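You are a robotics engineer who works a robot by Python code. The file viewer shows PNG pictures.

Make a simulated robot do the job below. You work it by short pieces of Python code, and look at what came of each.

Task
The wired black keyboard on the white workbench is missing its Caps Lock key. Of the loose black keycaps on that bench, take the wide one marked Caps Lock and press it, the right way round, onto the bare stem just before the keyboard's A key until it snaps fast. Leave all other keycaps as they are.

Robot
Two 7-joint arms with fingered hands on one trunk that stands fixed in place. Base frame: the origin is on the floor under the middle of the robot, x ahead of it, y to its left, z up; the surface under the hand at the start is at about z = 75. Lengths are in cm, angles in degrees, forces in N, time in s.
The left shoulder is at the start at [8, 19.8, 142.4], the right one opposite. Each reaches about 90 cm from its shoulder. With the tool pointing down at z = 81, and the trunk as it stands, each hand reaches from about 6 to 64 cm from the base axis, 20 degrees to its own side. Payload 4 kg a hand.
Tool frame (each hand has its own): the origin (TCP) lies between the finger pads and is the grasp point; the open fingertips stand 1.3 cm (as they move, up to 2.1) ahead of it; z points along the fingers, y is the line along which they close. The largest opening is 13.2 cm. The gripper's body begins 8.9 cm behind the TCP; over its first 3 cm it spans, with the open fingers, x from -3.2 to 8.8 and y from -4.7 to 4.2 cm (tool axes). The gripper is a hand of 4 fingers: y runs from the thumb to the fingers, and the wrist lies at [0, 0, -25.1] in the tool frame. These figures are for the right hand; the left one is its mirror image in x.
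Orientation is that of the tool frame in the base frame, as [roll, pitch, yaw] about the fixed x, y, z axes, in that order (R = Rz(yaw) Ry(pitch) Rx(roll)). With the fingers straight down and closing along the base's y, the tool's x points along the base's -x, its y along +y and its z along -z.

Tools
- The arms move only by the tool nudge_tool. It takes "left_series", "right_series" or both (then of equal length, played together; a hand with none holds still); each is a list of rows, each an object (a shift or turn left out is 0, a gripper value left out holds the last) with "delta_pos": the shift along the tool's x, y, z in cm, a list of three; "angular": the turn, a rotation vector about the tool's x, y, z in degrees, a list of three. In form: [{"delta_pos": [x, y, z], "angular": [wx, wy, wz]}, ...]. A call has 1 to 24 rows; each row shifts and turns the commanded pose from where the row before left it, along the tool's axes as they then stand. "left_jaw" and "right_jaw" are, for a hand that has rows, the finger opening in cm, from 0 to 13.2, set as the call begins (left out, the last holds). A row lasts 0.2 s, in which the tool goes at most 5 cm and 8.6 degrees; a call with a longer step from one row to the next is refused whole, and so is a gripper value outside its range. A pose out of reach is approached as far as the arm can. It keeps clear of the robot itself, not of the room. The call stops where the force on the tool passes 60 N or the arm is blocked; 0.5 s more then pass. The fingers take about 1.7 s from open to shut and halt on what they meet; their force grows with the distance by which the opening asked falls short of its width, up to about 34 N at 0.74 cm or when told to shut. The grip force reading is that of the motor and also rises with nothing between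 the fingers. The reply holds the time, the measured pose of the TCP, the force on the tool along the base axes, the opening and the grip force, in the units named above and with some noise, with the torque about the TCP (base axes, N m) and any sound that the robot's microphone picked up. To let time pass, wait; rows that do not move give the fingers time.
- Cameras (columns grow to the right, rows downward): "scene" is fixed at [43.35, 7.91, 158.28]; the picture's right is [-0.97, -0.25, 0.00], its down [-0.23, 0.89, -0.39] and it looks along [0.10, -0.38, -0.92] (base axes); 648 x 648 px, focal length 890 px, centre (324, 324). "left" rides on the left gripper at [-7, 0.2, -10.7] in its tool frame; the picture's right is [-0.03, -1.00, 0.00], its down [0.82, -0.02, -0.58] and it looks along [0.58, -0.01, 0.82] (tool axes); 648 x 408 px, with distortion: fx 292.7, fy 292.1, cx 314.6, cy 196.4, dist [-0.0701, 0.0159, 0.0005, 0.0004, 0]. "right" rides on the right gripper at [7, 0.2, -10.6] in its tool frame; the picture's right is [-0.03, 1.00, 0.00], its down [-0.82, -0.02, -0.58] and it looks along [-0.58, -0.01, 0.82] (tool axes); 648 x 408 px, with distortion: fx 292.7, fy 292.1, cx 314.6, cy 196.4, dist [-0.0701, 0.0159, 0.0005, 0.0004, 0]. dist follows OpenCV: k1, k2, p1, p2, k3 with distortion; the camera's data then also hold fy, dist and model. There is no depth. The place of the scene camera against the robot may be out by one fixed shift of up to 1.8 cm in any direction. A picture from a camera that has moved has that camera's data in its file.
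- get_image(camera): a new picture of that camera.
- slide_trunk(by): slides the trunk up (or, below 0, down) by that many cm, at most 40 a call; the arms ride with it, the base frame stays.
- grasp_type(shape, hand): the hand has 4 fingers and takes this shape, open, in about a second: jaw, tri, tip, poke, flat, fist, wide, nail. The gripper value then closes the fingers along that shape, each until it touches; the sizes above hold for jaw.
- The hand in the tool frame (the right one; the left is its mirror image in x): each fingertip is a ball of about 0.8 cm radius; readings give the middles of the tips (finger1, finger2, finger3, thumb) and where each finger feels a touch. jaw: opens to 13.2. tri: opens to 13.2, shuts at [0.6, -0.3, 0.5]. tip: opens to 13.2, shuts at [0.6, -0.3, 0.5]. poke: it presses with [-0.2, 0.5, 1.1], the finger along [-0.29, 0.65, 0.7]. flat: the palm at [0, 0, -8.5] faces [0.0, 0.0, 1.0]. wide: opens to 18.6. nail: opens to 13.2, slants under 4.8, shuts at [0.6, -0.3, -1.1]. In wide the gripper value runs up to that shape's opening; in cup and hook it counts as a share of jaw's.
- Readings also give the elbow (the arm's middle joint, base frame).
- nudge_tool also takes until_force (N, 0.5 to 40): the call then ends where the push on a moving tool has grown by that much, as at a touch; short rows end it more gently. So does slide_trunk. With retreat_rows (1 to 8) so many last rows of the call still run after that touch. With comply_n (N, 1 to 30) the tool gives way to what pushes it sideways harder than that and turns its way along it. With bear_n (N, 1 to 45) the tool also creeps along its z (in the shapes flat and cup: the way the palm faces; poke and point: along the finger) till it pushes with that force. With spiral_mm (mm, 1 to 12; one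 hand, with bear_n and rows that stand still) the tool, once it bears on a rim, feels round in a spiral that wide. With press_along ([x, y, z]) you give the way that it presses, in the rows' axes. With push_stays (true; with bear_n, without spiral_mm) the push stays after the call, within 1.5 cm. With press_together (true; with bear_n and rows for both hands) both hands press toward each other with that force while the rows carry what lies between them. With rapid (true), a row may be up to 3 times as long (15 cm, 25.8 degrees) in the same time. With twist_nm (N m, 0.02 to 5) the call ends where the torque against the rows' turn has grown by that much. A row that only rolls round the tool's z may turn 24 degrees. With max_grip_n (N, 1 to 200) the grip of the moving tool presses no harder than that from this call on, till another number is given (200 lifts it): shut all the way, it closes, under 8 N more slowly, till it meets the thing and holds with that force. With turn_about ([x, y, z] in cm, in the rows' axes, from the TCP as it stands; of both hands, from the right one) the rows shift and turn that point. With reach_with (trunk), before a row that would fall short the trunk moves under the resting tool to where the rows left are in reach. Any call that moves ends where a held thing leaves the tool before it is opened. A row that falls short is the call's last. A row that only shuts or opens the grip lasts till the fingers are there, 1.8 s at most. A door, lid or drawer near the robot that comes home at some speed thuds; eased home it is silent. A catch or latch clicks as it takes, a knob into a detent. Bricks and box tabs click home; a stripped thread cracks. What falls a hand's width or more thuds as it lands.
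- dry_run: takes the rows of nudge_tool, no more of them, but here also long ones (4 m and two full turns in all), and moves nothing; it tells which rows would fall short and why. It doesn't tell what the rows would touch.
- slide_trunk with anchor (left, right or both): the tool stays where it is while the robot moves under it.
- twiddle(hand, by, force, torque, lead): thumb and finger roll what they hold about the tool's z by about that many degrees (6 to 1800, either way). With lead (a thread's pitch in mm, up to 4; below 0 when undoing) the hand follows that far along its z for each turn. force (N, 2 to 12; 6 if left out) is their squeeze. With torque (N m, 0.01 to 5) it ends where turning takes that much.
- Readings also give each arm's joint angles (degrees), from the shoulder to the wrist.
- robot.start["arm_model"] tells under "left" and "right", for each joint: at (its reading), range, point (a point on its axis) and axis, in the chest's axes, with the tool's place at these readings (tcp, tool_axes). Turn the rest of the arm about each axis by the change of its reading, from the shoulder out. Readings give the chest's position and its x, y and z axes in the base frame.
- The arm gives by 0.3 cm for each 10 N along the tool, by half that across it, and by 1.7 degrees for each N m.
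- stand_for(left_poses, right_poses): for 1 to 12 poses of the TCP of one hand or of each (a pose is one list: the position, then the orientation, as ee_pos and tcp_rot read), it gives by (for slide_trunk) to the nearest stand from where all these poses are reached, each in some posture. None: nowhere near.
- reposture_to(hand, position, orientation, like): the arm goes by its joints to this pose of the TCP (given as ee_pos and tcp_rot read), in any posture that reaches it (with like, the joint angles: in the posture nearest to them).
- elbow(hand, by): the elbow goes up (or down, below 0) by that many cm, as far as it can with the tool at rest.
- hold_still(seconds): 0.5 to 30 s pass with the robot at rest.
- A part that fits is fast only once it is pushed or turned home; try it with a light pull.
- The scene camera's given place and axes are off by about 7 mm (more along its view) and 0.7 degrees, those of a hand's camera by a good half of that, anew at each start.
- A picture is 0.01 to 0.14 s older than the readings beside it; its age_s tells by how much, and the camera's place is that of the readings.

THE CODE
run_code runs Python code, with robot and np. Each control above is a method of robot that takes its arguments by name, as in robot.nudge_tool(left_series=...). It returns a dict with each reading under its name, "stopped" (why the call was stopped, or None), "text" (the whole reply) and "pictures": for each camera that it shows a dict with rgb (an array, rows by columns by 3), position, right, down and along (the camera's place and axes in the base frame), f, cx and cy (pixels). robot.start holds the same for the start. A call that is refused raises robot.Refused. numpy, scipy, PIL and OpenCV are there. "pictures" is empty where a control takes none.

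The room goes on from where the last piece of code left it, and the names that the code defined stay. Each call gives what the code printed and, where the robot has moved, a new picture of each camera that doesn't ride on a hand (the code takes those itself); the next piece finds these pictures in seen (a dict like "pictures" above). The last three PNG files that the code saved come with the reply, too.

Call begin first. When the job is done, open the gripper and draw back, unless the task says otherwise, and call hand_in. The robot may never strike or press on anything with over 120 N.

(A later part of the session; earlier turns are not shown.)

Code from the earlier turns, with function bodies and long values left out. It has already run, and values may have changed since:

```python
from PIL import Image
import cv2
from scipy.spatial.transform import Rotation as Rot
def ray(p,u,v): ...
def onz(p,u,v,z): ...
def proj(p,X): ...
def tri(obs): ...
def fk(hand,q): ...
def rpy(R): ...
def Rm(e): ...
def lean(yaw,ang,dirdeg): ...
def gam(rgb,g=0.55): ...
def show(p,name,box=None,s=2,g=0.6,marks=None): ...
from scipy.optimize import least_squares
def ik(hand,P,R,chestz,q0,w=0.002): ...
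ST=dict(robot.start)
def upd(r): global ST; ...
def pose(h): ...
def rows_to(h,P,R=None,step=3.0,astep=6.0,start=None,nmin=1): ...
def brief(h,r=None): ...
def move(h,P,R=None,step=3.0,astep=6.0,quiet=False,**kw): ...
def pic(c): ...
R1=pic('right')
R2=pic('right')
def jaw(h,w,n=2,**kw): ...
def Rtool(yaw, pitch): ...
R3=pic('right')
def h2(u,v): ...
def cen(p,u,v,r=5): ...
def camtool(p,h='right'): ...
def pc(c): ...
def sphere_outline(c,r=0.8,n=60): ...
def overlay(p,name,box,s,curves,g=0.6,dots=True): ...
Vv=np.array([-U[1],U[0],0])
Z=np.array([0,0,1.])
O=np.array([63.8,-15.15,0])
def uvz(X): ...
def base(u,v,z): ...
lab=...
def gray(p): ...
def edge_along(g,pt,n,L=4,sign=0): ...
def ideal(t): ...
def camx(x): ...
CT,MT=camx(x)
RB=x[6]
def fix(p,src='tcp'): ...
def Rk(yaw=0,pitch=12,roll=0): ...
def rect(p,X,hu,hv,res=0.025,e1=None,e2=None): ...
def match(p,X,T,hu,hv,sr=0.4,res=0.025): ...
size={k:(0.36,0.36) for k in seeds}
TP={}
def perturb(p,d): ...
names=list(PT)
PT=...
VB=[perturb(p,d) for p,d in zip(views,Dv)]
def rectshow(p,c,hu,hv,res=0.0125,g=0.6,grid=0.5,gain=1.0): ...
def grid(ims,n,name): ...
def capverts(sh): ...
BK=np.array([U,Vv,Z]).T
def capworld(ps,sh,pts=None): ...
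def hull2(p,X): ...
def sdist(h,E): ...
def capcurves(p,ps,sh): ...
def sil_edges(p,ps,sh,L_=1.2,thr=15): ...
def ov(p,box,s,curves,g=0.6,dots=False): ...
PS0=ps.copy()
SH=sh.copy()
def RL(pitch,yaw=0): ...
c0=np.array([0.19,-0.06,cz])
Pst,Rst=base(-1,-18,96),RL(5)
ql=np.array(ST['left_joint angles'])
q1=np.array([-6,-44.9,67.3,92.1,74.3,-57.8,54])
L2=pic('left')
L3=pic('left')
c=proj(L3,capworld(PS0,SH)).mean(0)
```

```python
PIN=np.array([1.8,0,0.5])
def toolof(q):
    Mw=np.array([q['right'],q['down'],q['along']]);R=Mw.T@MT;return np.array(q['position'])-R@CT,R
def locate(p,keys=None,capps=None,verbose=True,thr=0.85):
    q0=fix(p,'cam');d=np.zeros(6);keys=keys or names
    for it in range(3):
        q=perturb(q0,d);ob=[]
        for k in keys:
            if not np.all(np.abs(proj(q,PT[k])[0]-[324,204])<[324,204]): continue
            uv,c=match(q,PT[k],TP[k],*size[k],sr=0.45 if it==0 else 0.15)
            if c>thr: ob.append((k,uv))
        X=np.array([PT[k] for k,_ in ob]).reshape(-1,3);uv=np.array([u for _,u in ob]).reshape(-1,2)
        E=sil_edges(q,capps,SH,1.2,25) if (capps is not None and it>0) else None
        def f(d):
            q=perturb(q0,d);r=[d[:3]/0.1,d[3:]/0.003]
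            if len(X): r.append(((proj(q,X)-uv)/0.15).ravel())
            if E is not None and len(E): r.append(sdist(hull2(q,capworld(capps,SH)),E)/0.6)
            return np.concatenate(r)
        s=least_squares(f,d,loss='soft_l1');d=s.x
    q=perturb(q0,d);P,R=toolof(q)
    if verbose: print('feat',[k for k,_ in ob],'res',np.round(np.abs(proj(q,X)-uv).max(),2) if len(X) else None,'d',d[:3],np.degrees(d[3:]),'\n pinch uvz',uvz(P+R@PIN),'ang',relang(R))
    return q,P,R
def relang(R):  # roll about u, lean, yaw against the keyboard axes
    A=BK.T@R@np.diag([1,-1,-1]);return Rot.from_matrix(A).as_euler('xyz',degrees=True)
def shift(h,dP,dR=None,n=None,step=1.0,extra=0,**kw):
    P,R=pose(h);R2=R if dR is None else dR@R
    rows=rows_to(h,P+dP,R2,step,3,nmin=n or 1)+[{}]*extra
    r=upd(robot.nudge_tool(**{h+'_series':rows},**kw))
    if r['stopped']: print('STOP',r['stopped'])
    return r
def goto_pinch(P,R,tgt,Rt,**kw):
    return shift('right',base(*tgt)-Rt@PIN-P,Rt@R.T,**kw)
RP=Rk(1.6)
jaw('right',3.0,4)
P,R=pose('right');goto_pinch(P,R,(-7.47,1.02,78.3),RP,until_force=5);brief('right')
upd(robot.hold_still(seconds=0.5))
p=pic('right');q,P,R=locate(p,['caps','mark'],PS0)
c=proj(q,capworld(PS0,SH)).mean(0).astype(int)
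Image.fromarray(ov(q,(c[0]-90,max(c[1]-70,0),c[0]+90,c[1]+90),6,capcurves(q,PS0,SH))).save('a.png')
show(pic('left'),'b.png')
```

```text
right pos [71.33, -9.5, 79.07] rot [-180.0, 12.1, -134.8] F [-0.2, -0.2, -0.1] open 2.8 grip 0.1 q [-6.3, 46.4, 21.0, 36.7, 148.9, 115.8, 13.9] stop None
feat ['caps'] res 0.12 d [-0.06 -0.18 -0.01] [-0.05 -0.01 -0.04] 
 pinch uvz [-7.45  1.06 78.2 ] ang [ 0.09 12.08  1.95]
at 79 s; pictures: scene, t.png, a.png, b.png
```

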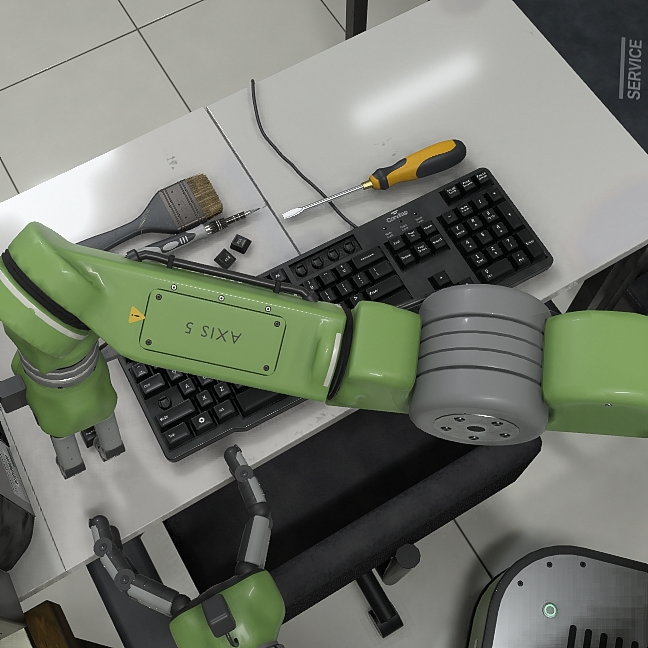

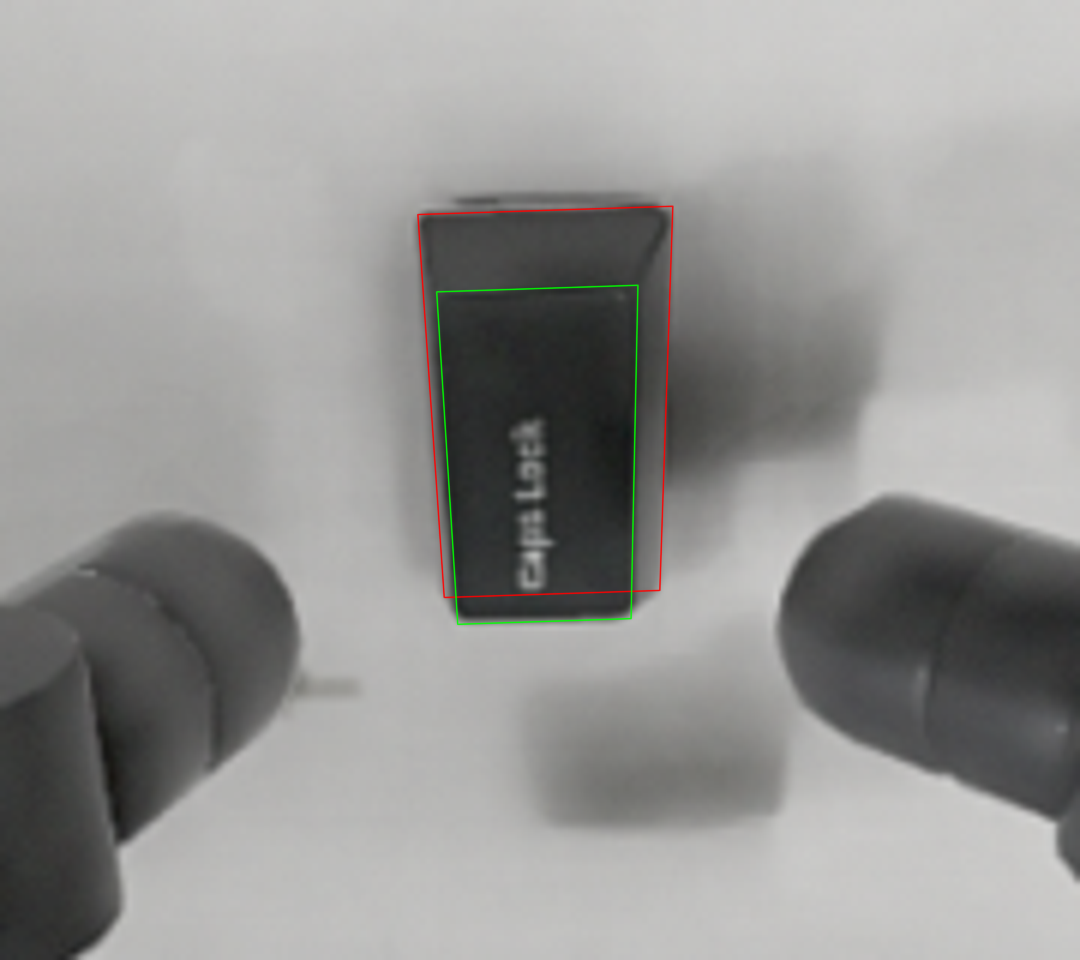

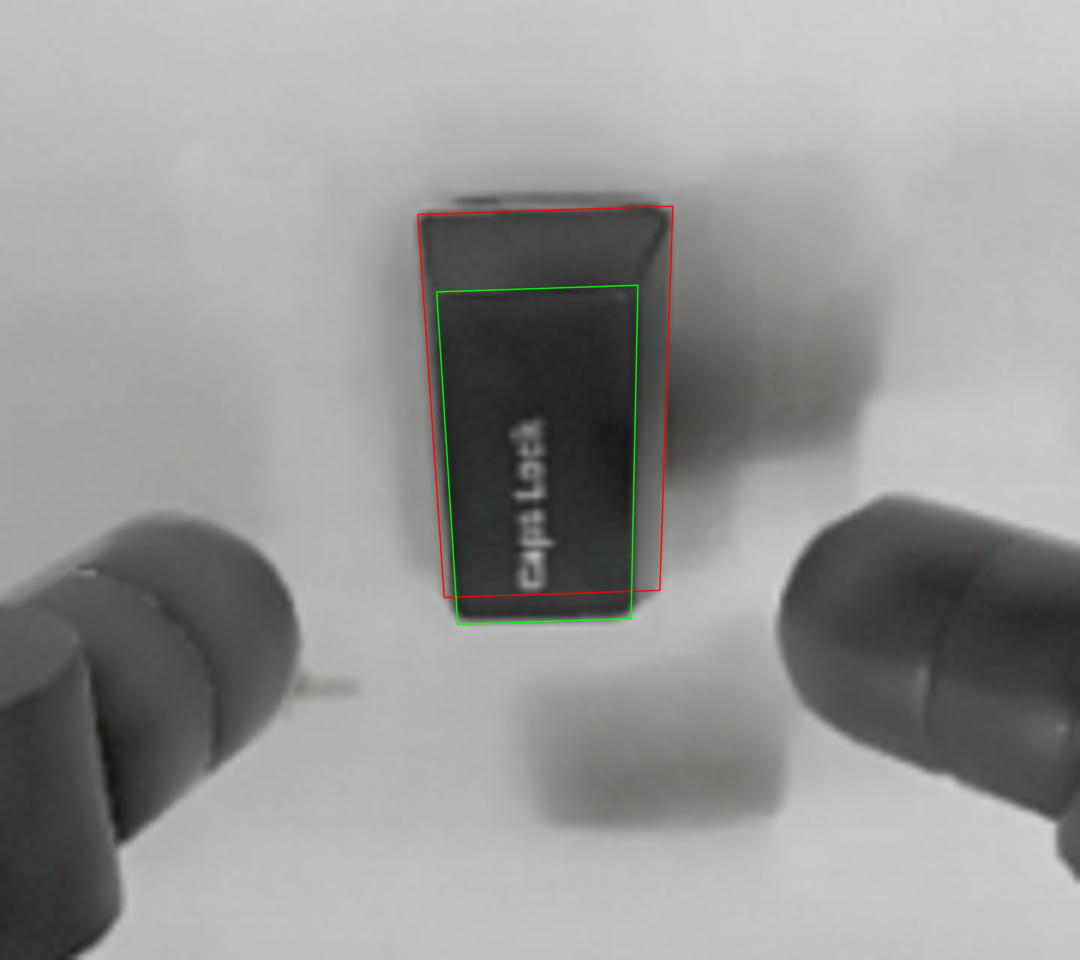

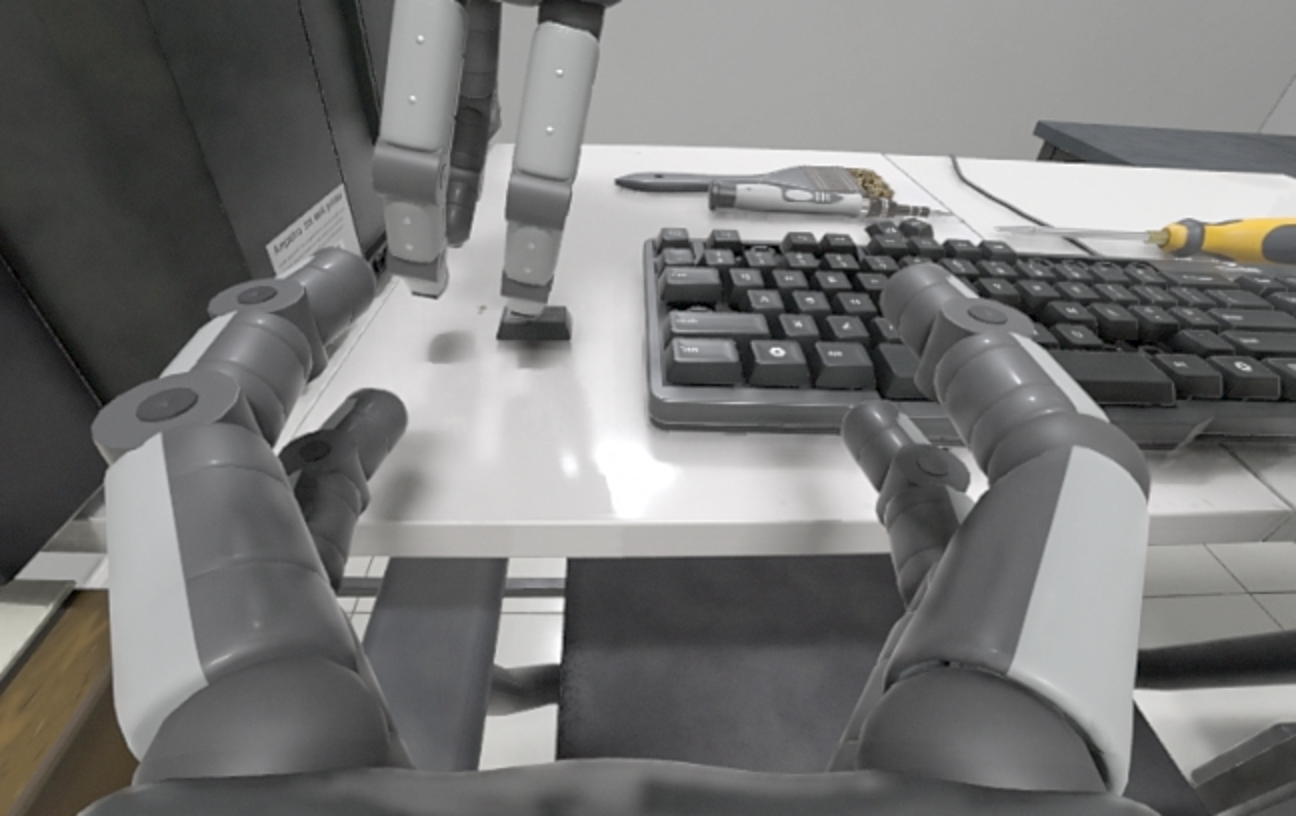

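```python
def ov(p,box,s,curves,g=0.6,dots=False):
    box=tuple(int(b) for b in box)
    im=Image.fromarray(gam(p['rgb'],g)).crop(box);im=im.resize((int(im.width*s),int(im.height*s)),Image.BICUBIC);a=np.array(im)
    cols=[(255,0,0),(0,255,0),(0,200,255),(255,255,0),(255,0,255)]
    for i,c in enumerate(curves):
        q=((np.array(c)+.5-box[:2])*s)
        if dots:
            for x,y in q: cv2.circle(a,(int(round(x)),int(round(y))),1,cols[i%5],-1)
        else: cv2.polylines(a,[np.round(q*16).astype(np.int32)],True,cols[i%5],1,cv2.LINE_AA,4)
    return a
goto_pinch(P,R,(-7.47,1.02,76.3),RP,step=0.5,until_force=4)
upd(robot.hold_still(seconds=1.0));F0=np.array(ST['right_contact_force']);print('F0',F0)
q,P,R=locate(pic('right'),['caps'],PS0)
for k in range(7):
    shift('right',-0.1*Z);upd(robot.hold_still(seconds=1.0));F=np.array(ST['right_contact_force'])
    p=pic('right');q,P,R=locate(p,['caps'],PS0,verbose=False);Pr,Rr=pose('right')
    print(k,F,uvz(P+R@PIN),uvz(Pr+Rr@PIN),[l for l in ST['text'].split('\n') if 'touch' in l])
    if F[2]-F0[2]>1.0: break
Image.fromarray(ov(q,(225,60,405,220),6,capcurves(q,PS0,SH))).save('a.png')
show(pic('left'),'b.png',(180,90,360,200),6)
```

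```text
F0 [0.2 0.  0. ]
feat ['caps'] res 0.17 d [-0.02 -0.16  0.07] [-0.06 -0.03 -0.05] 
 pinch uvz [-7.44  1.03 76.27] ang [ 0.13 12.07  1.34]
0 [-0.3  0.1  0.1] [-7.49  1.03 76.15] [-7.73  1.01 76.24] []
1 [ 0.6  0.6 -0.5] [-7.5   1.06 76.14] [-7.65  0.91 76.26] []
2 [-0.2 -0.2  0.6] [-7.44  1.06 75.99] [-7.61  0.97 76.16] []
3 [0.2 0.4 1.7] [-7.44  1.09 75.94] [-7.53  1.04 76.  ] []
at 87 s; pictures: scene, a.png, b.png
```

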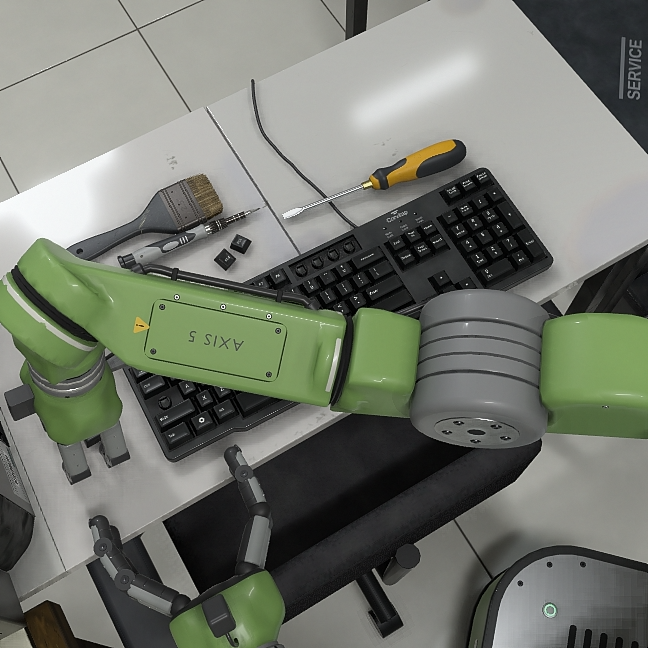

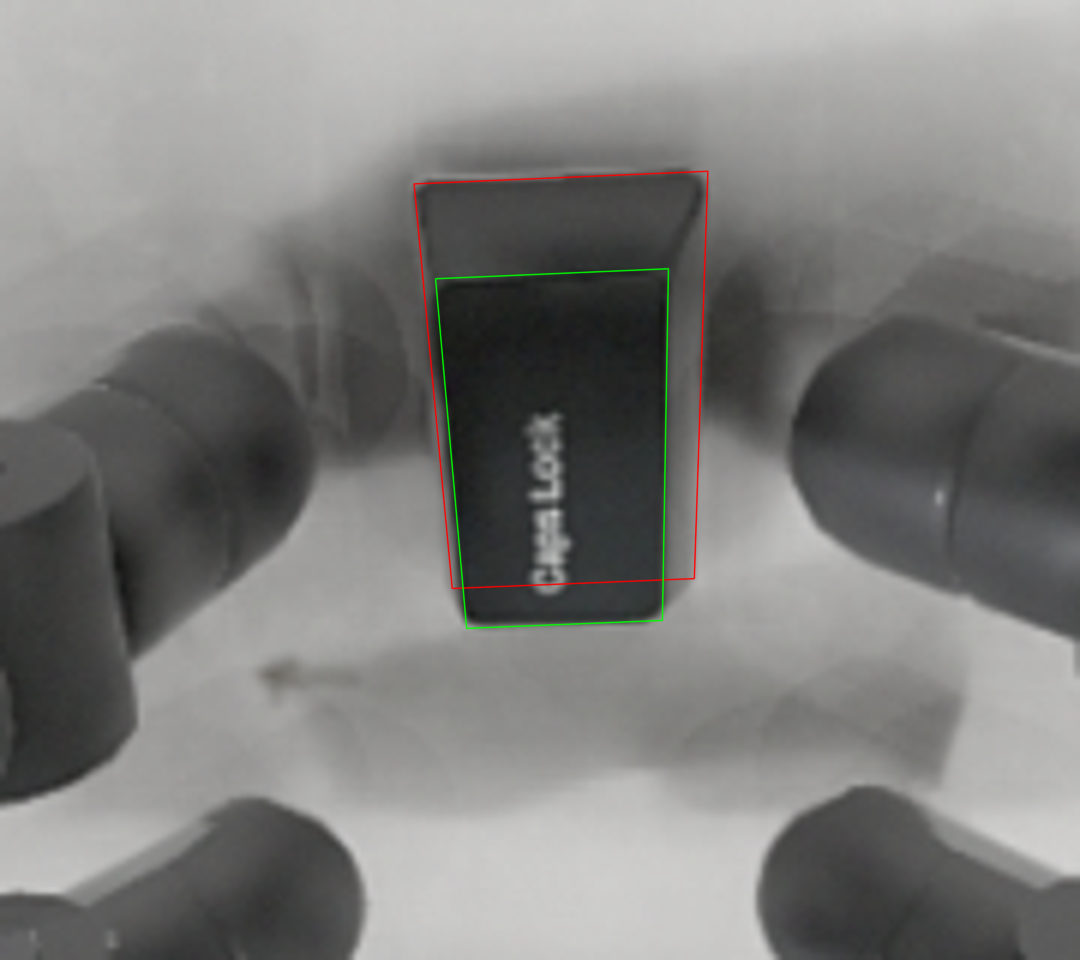

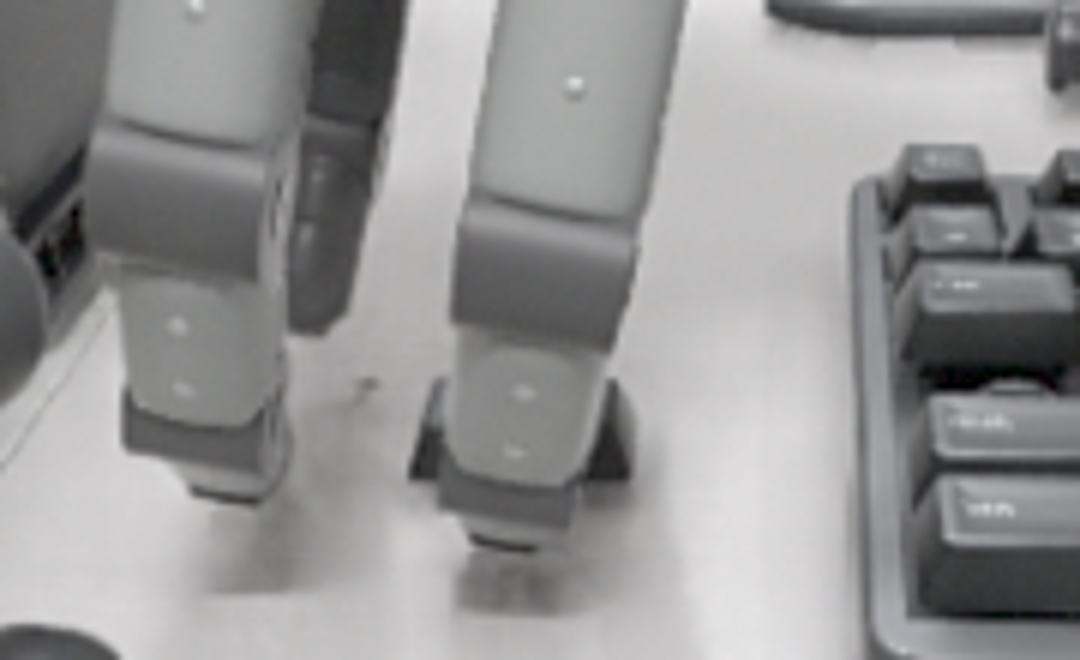

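```python
shift('right',3*Z)
move('right',base(-5,0.5,84),Rk(0,6),step=1.5)
Rside=Rm([180,0,223.2+90])
rows=rows_to('right',base(-3.5,-2,85),Rside);print(robot.dry_run(right_series=rows)['text'])
move('right',base(-3.5,-2,85),Rside,until_force=6)
ims=[];PROF={}
for shp in ['tip','nail','jaw']:
    upd(robot.grasp_type(shape=shp,hand='right'));jaw('right',1.4,6)
    p=pic('left');PROF[shp]=p;P,R=pose('right');t=np.array(ST['right_fingertips']);p['tips']=t;print(shp,t.ravel(),ST['right_opening'])
    c=proj(p,P+R@[-1.8,0,-0.5])[0];ims.append(ov(p,(int(c[0])-70,int(c[1])-25,int(c[0])+70,int(c[1])+35),7,[]))
grid(ims,1,'a.png');show(p,'b.png')
```

```text
right pos [67.89, -11.93, 84.04] rot [-180.0, 6.1, -137.0] F [0.3, 0.5, 0.1] open 2.8 grip 0.1 q [-5.8, 40.4, 34.7, 35.5, 134.3, 134.0, 4.5] stop None
every row is in reach
right fingertips at the last pose, as now bent (base frame): [[64.5, -14.2, 84.3], [62.1, -11.6, 84.4], [65.4, -8.4, 84.3], [67.9, -11.0, 84.3]]
right pos [64.83, -11.43, 84.94] rot [179.5, -0.1, -46.6] F [0.5, -0.5, 0.7] open 2.8 grip 0.0 q [-8.5, 37.4, 52.4, 15.9, 129.8, 134.3, -84.8] stop None
tip [ 1.77  1.54  0.5  -1.71  1.5   0.52 -1.79 -1.53  0.48  1.83 -1.52  0.57] 1.39
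nail [ 1.78  1.51 -1.08 -1.75  1.45 -1.09 -1.81 -1.53 -1.07  1.83 -1.55 -1.12] 1.33
jaw [ 1.81  1.39  0.5  -1.84  1.46  0.54 -1.78 -1.57  0.49  1.74 -1.45  0.49] 1.29
at 106 s; pictures: scene, a.png, b.png
```

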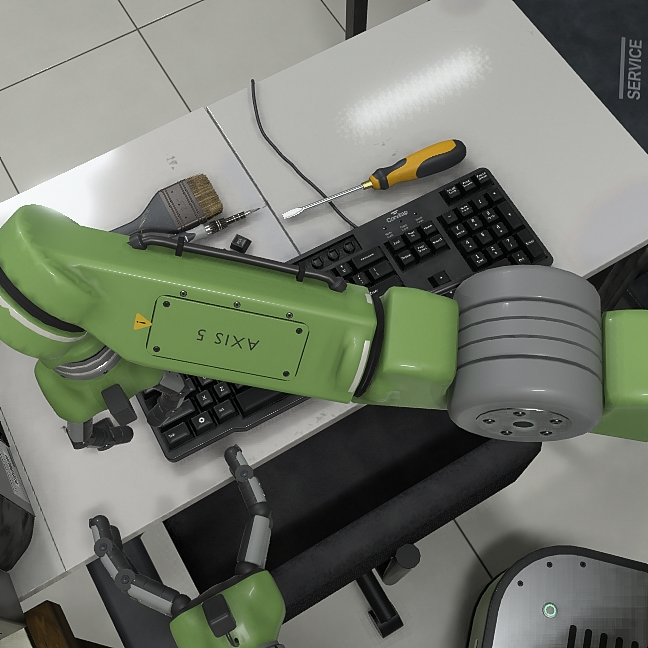

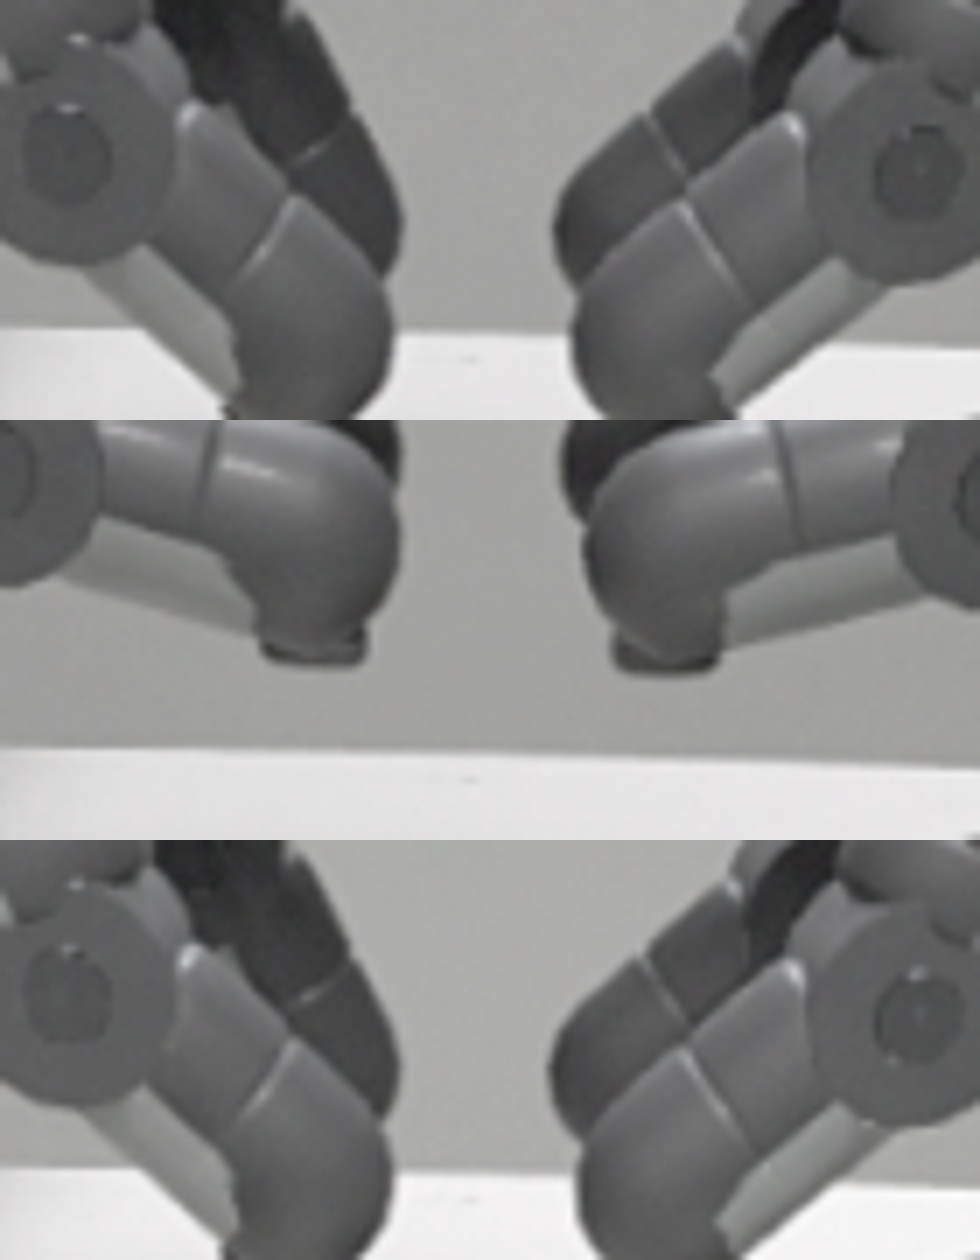

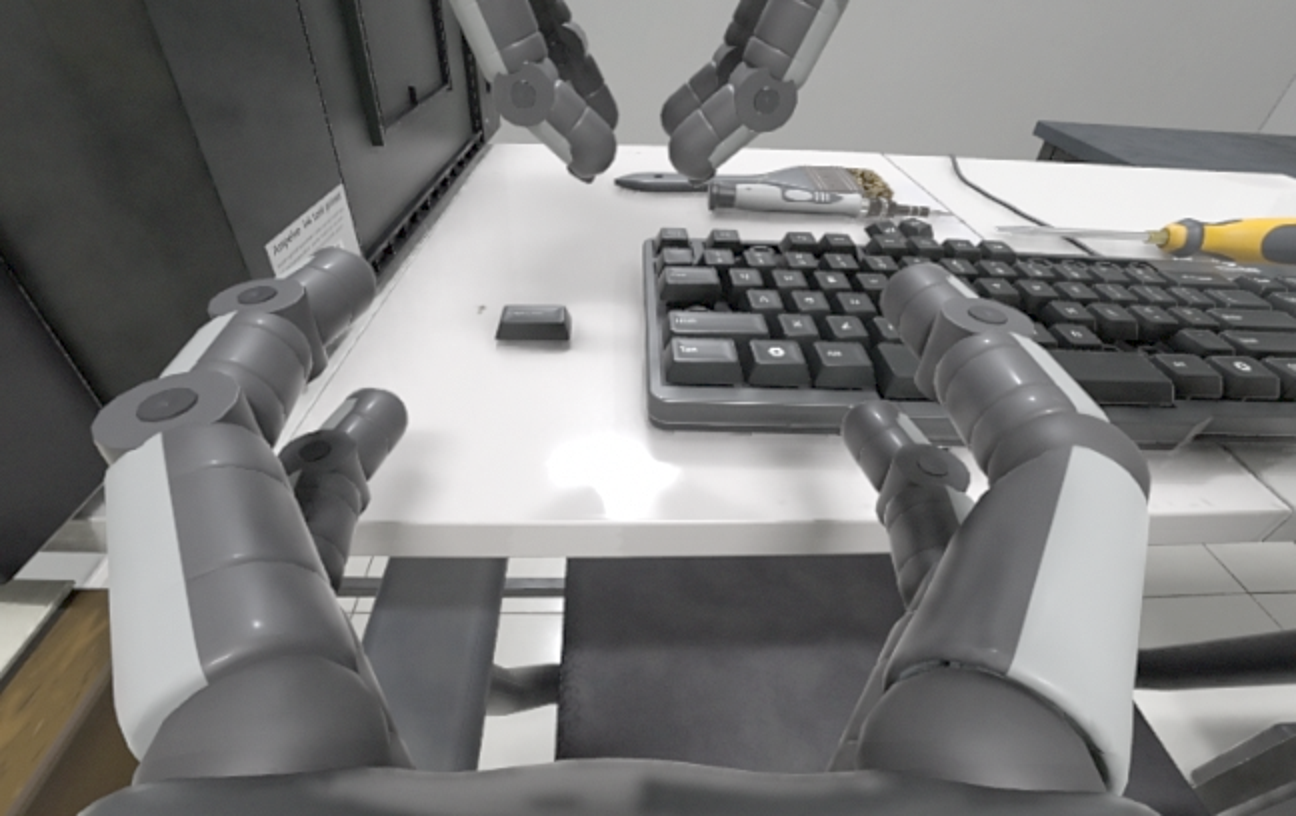

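```python
def onv(p,u,v,vv):
    d=ray(p,u,v);o=np.array(p['position']);t=(vv-(o-O)@Vv)/(d@Vv);return o+t*d
Pr,Rr=L2['tcp']['right']
for uv in [(503,97),(502,165),(530,165),(524,410),(591,418)]:
    for vv in ([-0.5,2] if uv[1]<200 else [-3.9]):
        X=onv(L2,*h2(*uv),vv);print(uv,vv,Rr.T@(X-Pr))
print('printer top edge',[uvz(onv(L2,*h2(*uv),vv)) for uv,vv in [((372,183),3.6)]])
Rf=[fix(p) for p in (R1,R2,R3)]
for j in range(4):
    X,e=tri([(VB[i],*h2(*lab[i][j])) for i in range(4)]);print(uvz(X),np.abs(e).max())
print('printer top',uvz(tri([(Rf[0],*h2(765,343)),(Rf[1],*h2(752,672)),(Rf[2],*h2(517,808))])[0]))
NP=np.array([1.8,0,-0.3])
for ln in [4,6,8]:
    R=Rk(1.6,ln);P=base(-7.47,1.02,75.72)-R@NP
    for czz in [114.8,110,107]:
        q,e,pts=ik('right',P,R,czz,np.array([-6.3, 46.4, 21.0, 36.7, 148.9, 115.8, 13.9]));print(ln,czz,np.round(q),round(e,3),pts[3])
    print(uvz(P+R@[-6,0,-11.5]))
```

```text
(503, 97) -0.5 [ -4.83   1.44 -13.56]
(503, 97) 2 [ -5.12  -1.08 -12.92]
(502, 165) -0.5 [ -4.53   1.4  -10.54]
(502, 165) 2 [-4.8  -1.12 -9.63]
(530, 165) -0.5 [ -3.25   1.45 -10.84]
(530, 165) 2 [-3.4  -1.07 -9.96]
(524, 410) -3.9 [-1.55  4.73  1.49]
(591, 418) -3.9 [2.18 4.85 1.18]
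printer top edge [array([-15.22,   3.6 ,  91.89])]
[-15.77   3.66  75.87] 0.6
[-15.55  -2.71  76.18] 0.4
[-15.94  -2.7   80.56] 0.3
[-15.76   3.51  80.61] 0.4
printer top [-15.51   3.62  91.53]
4 114.8 [ -8.  65.   2.  23. 150. 105.  21.] 0.004 [ 39.81 -15.13 104.4 ]
4 110 [ -8.  61.  11.  25. 144. 115.  15.] 0.001 [ 39.58 -15.16 100.31]
4 107 [ -8.  61.  15.  25. 141. 121.  13.] 0.001 [ 39.66 -15.15  98.45]
[-14.47   0.82  87.44]
6 114.8 [ -8.  59.   7.  26. 150. 107.  19.] 0.002 [ 39.   -15.51 102.74]
6 110 [ -8.  57.  15.  28. 145. 116.  15.] 0.001 [ 38.97 -15.51  99.08]
6 107 [ -8.  57.  18.  27. 142. 121.  12.] 0.001 [ 39.11 -15.49  97.31]
[-14.05   0.84  87.67]
8 114.8 [ -7.  55.  11.  29. 150. 108.  18.] 0.001 [ 38.29 -15.87 101.44]
8 110 [ -7.  54.  17.  31. 146. 117.  14.] 0.0 [ 38.39 -15.86  97.99]
8 107 [ -7.  54.  21.  30. 143. 122.  12.] 0.0 [ 38.58 -15.83  96.27]
[-13.63   0.85  87.9 ]
at 106 s; pictures: none, as the robot has not moved
```

```python
upd(robot.grasp_type(shape='nail',hand='right'));jaw('right',2.4,6)
RP=Rk(1.6,5)
move('right',base(-5,0.5,83),RP)
r=upd(robot.slide_trunk(by=-4,anchor='both'));brief('left');brief('right');print(ST['left_elbow'],ST['chest position'])
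PIN=np.array([1.8,0,-1.1])
P,R=pose('right');goto_pinch(P,R,(-7.47,1.02,78.5),RP,until_force=5);brief('right');print(ST['right_fingertips'])
upd(robot.hold_still(seconds=0.5))
p=pic('right');q,P,R=locate(p,['caps'],PS0)
Image.fromarray(ov(q,(225,40,405,200),6,capcurves(q,PS0,SH))).save('a.png')
show(pic('left'),'b.png')
```

```text
right pos [68.04, -11.91, 82.89] rot [-179.8, 5.2, -135.0] F [-0.5, 1.0, 0.4] open 2.33 grip 0.0 q [-6.1, 42.5, 29.6, 37.9, 133.7, 133.7, 2.7] stop None
left pos [59.48, -5.21, 81.28] rot [-176.6, 86.8, 136.1] F [-1.7, 0.1, -0.4] open 10.93 grip 0.1 q [-10.9, -20.5, 43.7, 75.1, 85.5, -44.2, 29.2] stop None
right pos [68.01, -11.96, 83.0] rot [-179.8, 5.3, -135.0] F [-0.2, 0.3, -0.6] open 2.33 grip 0.0 q [-6.1, 44.6, 32.0, 36.9, 129.1, 140.3, -1.8] stop None
[11.86, 19.01, 82.24] [0.44, -0.09, 111.68]
right pos [71.42, -9.28, 77.32] rot [180.0, 4.9, -135.7] F [-0.1, -0.6, 0.7] open 2.33 grip 0.1 q [-8.2, 59.7, 9.5, 31.0, 143.0, 118.3, 14.3] stop None
[[1.78, 2.01, -1.02], [-1.81, 1.96, -1.1], [-1.73, -2.03, -1.14], [1.79, -1.97, -1.09]]
feat ['caps'] res 0.31 d [ 0.   -0.13 -0.04] [-0.05 -0.04 -0.13] 
 pinch uvz [-7.47  1.03 78.19] ang [0.07 5.13 1.13]
at 119 s; pictures: scene, a.png, b.png
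```

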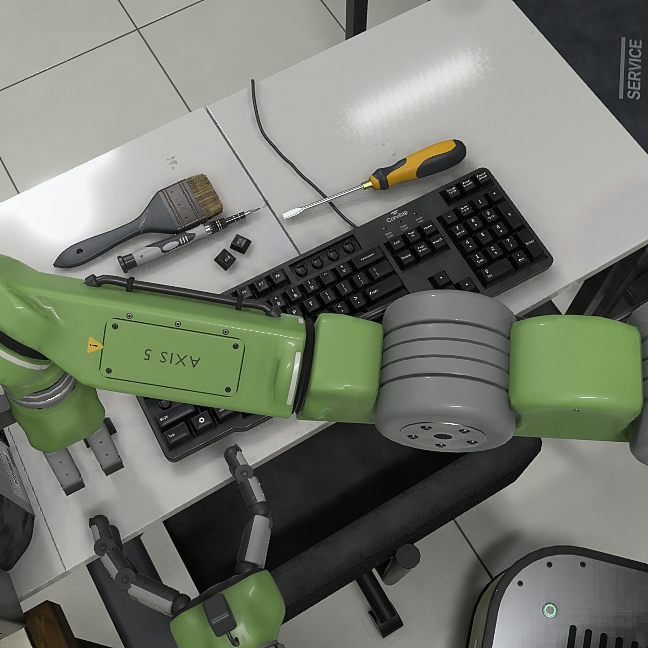

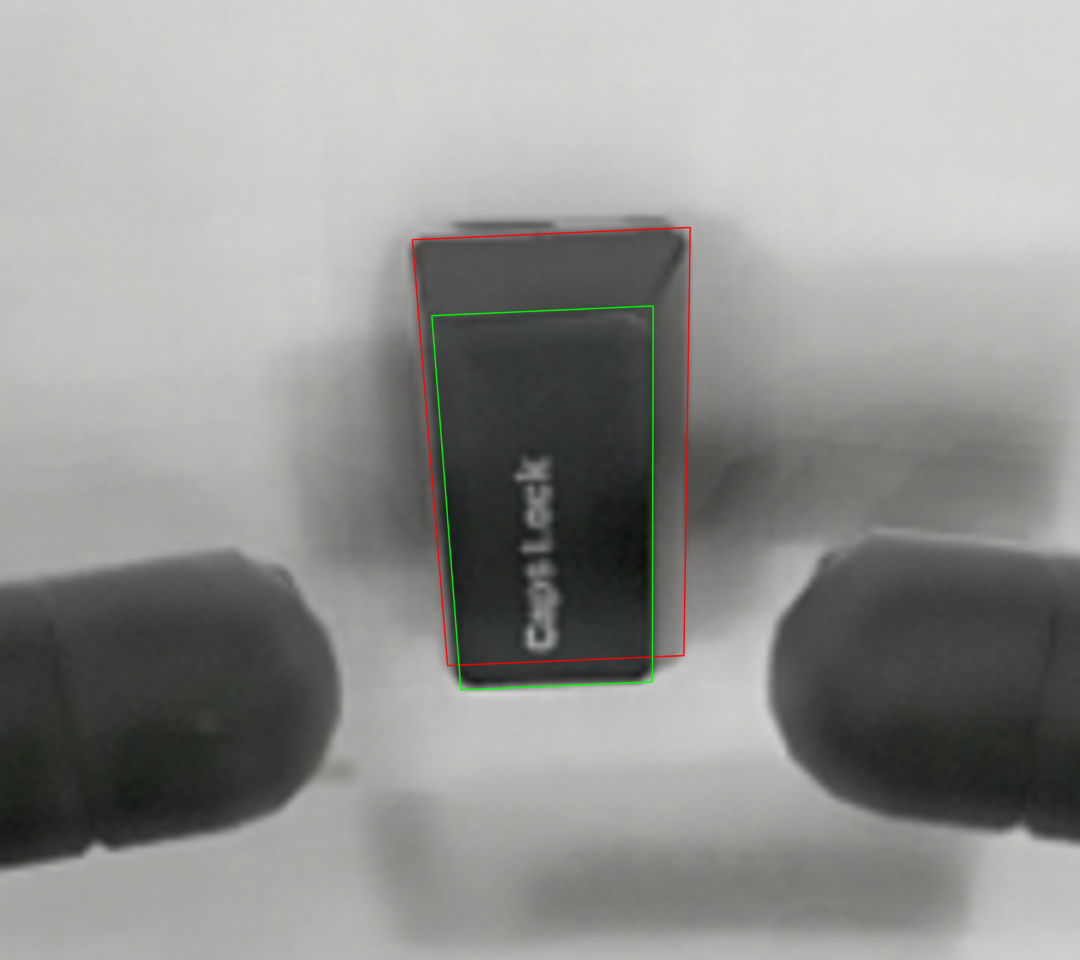

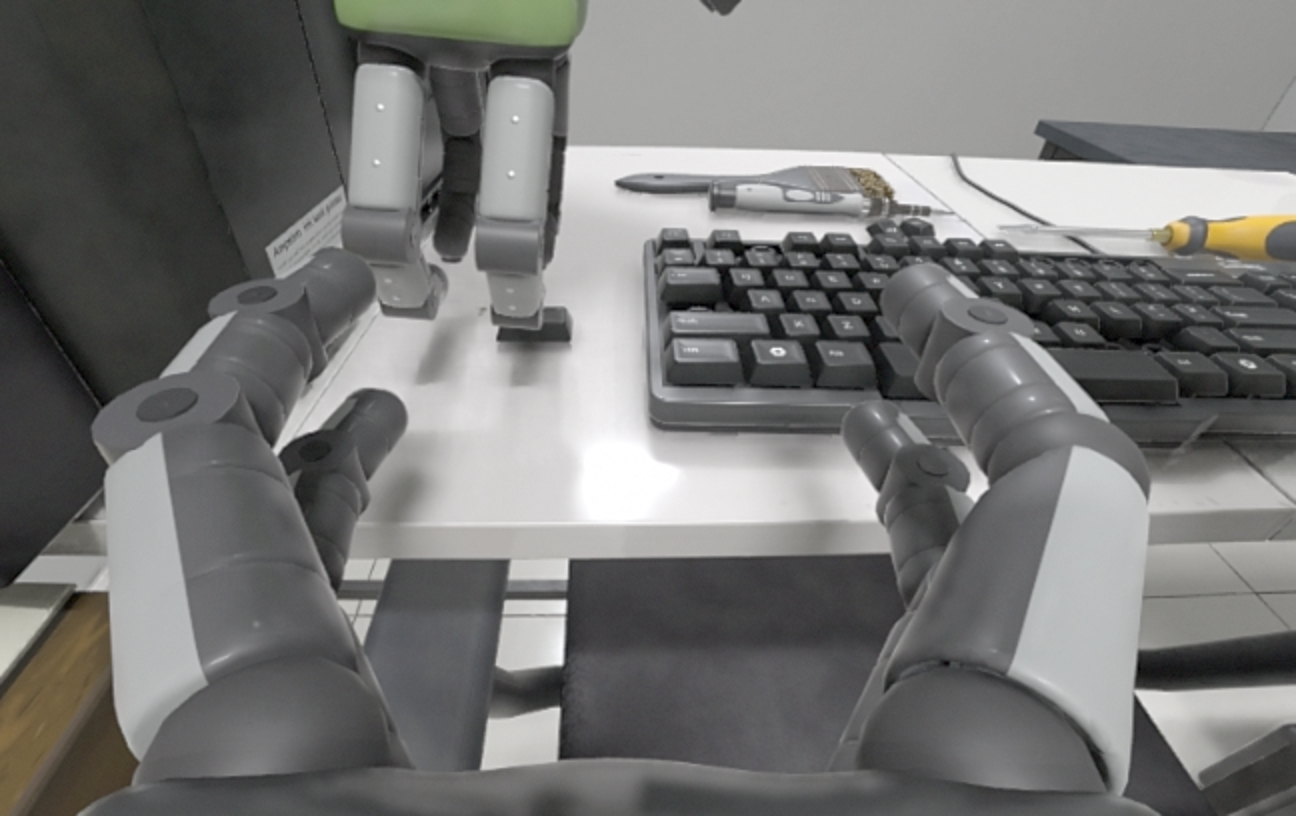

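```python
goto_pinch(P,R,(-7.47,1.0,76.2),RP,step=0.5,until_force=4)
upd(robot.hold_still(seconds=1.0));F0=np.array(ST['right_contact_force']);print('F0',F0)
q,P,R=locate(pic('right'),['caps'],PS0)
for k in range(7):
    shift('right',-0.1*Z);upd(robot.hold_still(seconds=1.5));F=np.array(ST['right_contact_force'])
    tl=[l for l in ST['text'].split('\n') if 'touch' in l]
    p=pic('right');q,P,R=locate(p,['caps'],PS0,verbose=False);Pr,Rr=pose('right')
    print(k,F,uvz(P+R@PIN),uvz(Pr+Rr@PIN),tl)
    if F[2]>1.5: break
Image.fromarray(ov(q,(225,60,405,220),6,capcurves(q,PS0,SH))).save('a.png')
show(pic('left'),'b.png',(180,90,360,200),6)
print(ST['text'])
```

```text
F0 [-0.5 -0.1 -0.7]
feat ['caps'] res 0.09 d [-0.04 -0.12 -0.05] [-0.01  0.02 -0.04] 
 pinch uvz [-7.36  1.07 76.13] ang [-0.13  4.93  1.68]
0 [-0.8  0.6 -0.1] [-7.35  1.07 76.14] [-7.53  1.   76.2 ] []
1 [0.2 1.1 1. ] [-7.28  1.08 76.07] [-7.59  0.93 76.16] []
2 [-0.3  0.  -0.1] [-7.4   1.03 75.93] [-7.57  0.96 76.01] []
3 [-0.3 -0.3  0.3] [-7.34  1.03 75.85] [-7.54  0.88 75.93] []
4 [ 0.3 -0.6  2.7] [-7.31  0.97 75.76] [-7.55  0.91 75.8 ] ['right_touch: [[2.31, 1.53, -0.31], -, -, [2.28, -1.55, -0.36]]']
taken
at 132 s; pictures: scene, a.png, b.png
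```

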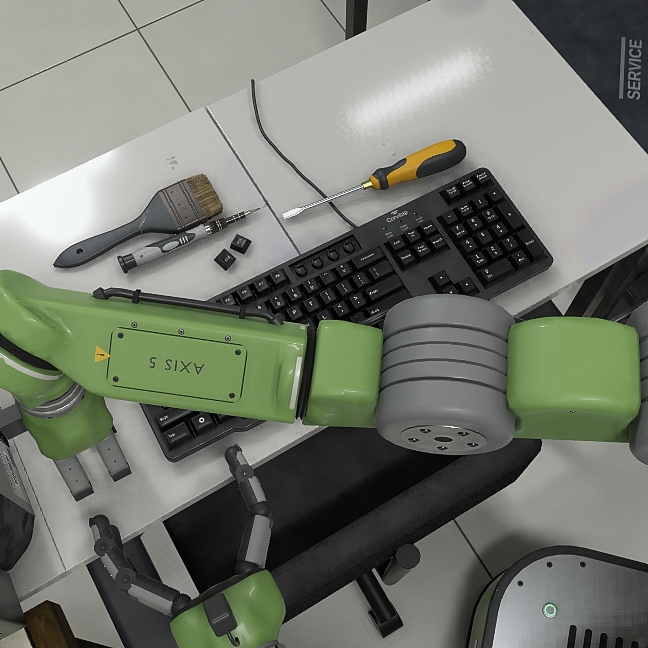

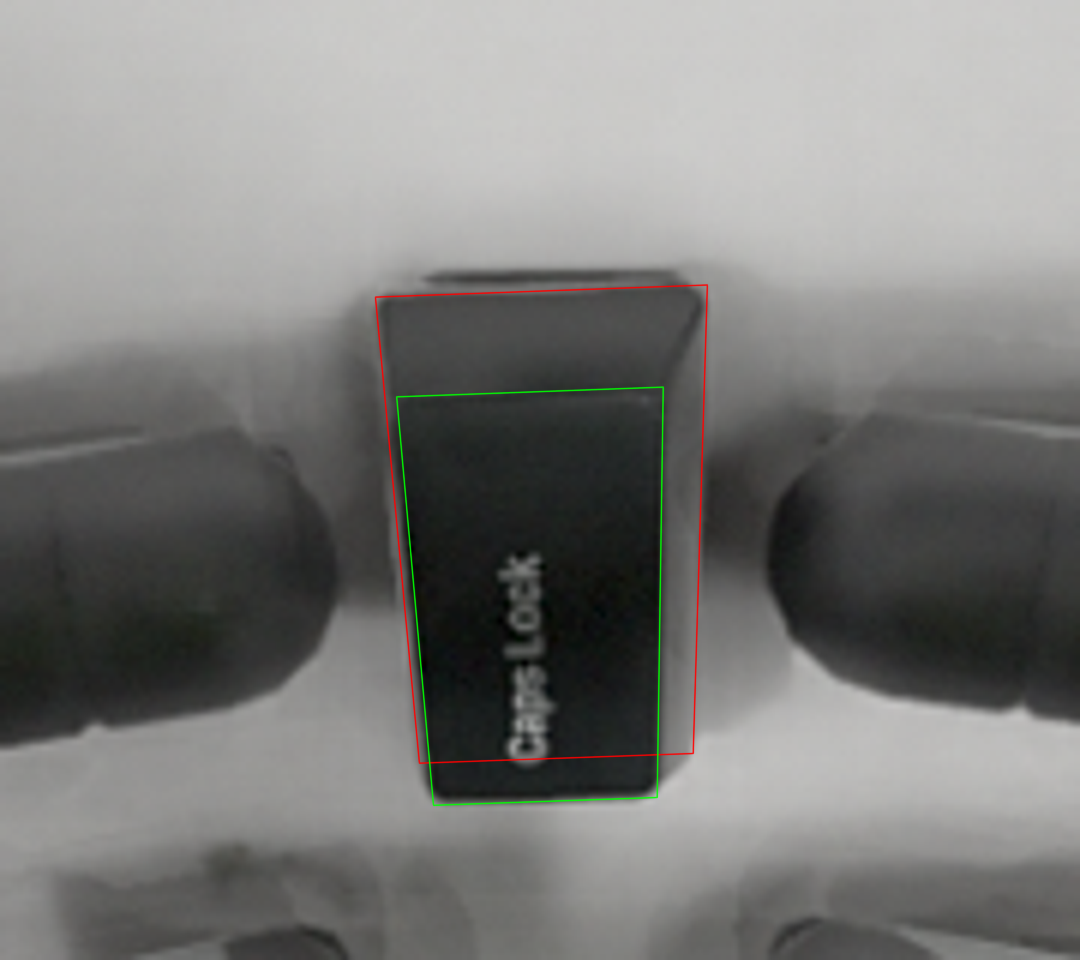

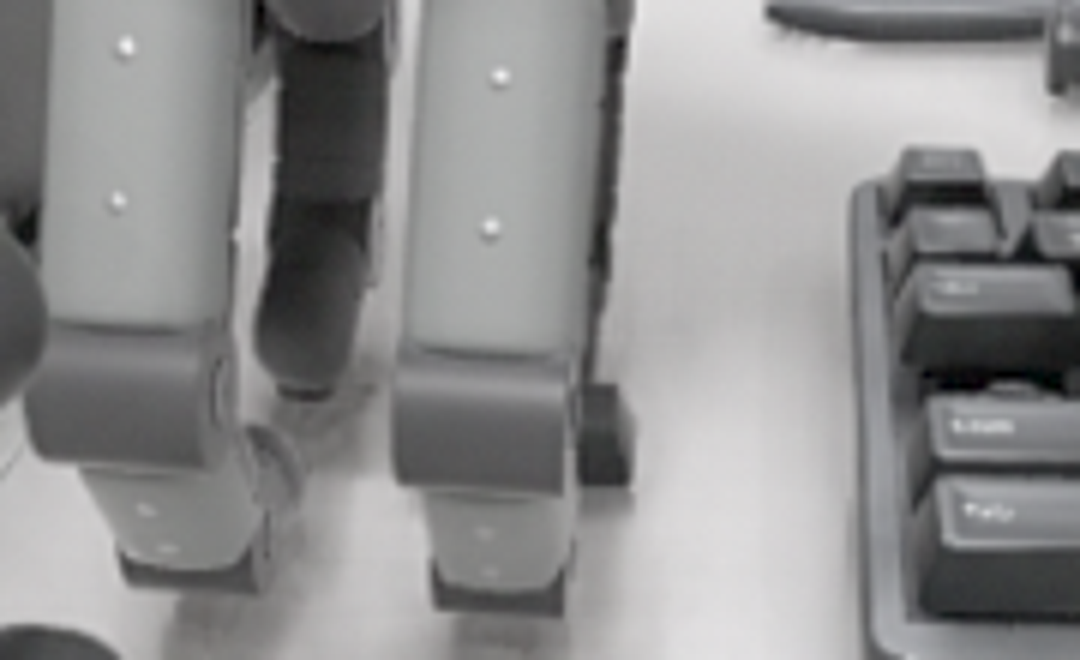

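```python
TG=np.array([-7.58,0.995,76.56])
shift('right',0.75*Z)
jaw('right',1.6,4)
for k in range(4):
    upd(robot.hold_still(seconds=0.5))
    p=pic('right');q,P,R=locate(p,['caps'],PS0,verbose=False);e=TG-uvz(P+R@PIN);print(uvz(P+R@PIN),relang(R),ST['right_opening'])
    if abs(e[1])<0.025 and abs(e[2])<0.04 and abs(e[0])<0.1: break
    shift('right',BK@e*0.8)
p=pic('right');q,P,R=locate(p,['caps'],PS0)
t=ideal(np.array(ST['right_fingertips']))
Image.fromarray(ov(q,(225,60,405,220),6,capcurves(q,PS0,SH)+[sphere_outline(MT@(np.r_[a[:2],-1.1]-CT),RB) for a in t[[0,3]]])).save('a.png')
```

```text
[-7.15  1.07 76.52] [-0.05  5.02  1.62] 1.58
[-7.45  0.9  76.59] [-0.1   4.84  1.3 ] 1.58
[-7.55  1.   76.63] [-0.04  4.85  1.2 ] 1.58
[-7.67  0.96 76.62] [0.04 4.85 1.16] 1.58
feat ['caps'] res 0.43 d [-0.07 -0.22 -0.02] [-0.1  -0.03 -0.54] 
 pinch uvz [-7.57  1.04 76.51] ang [-0.06  4.96  1.26]
at 138 s; pictures: scene, a.png
```

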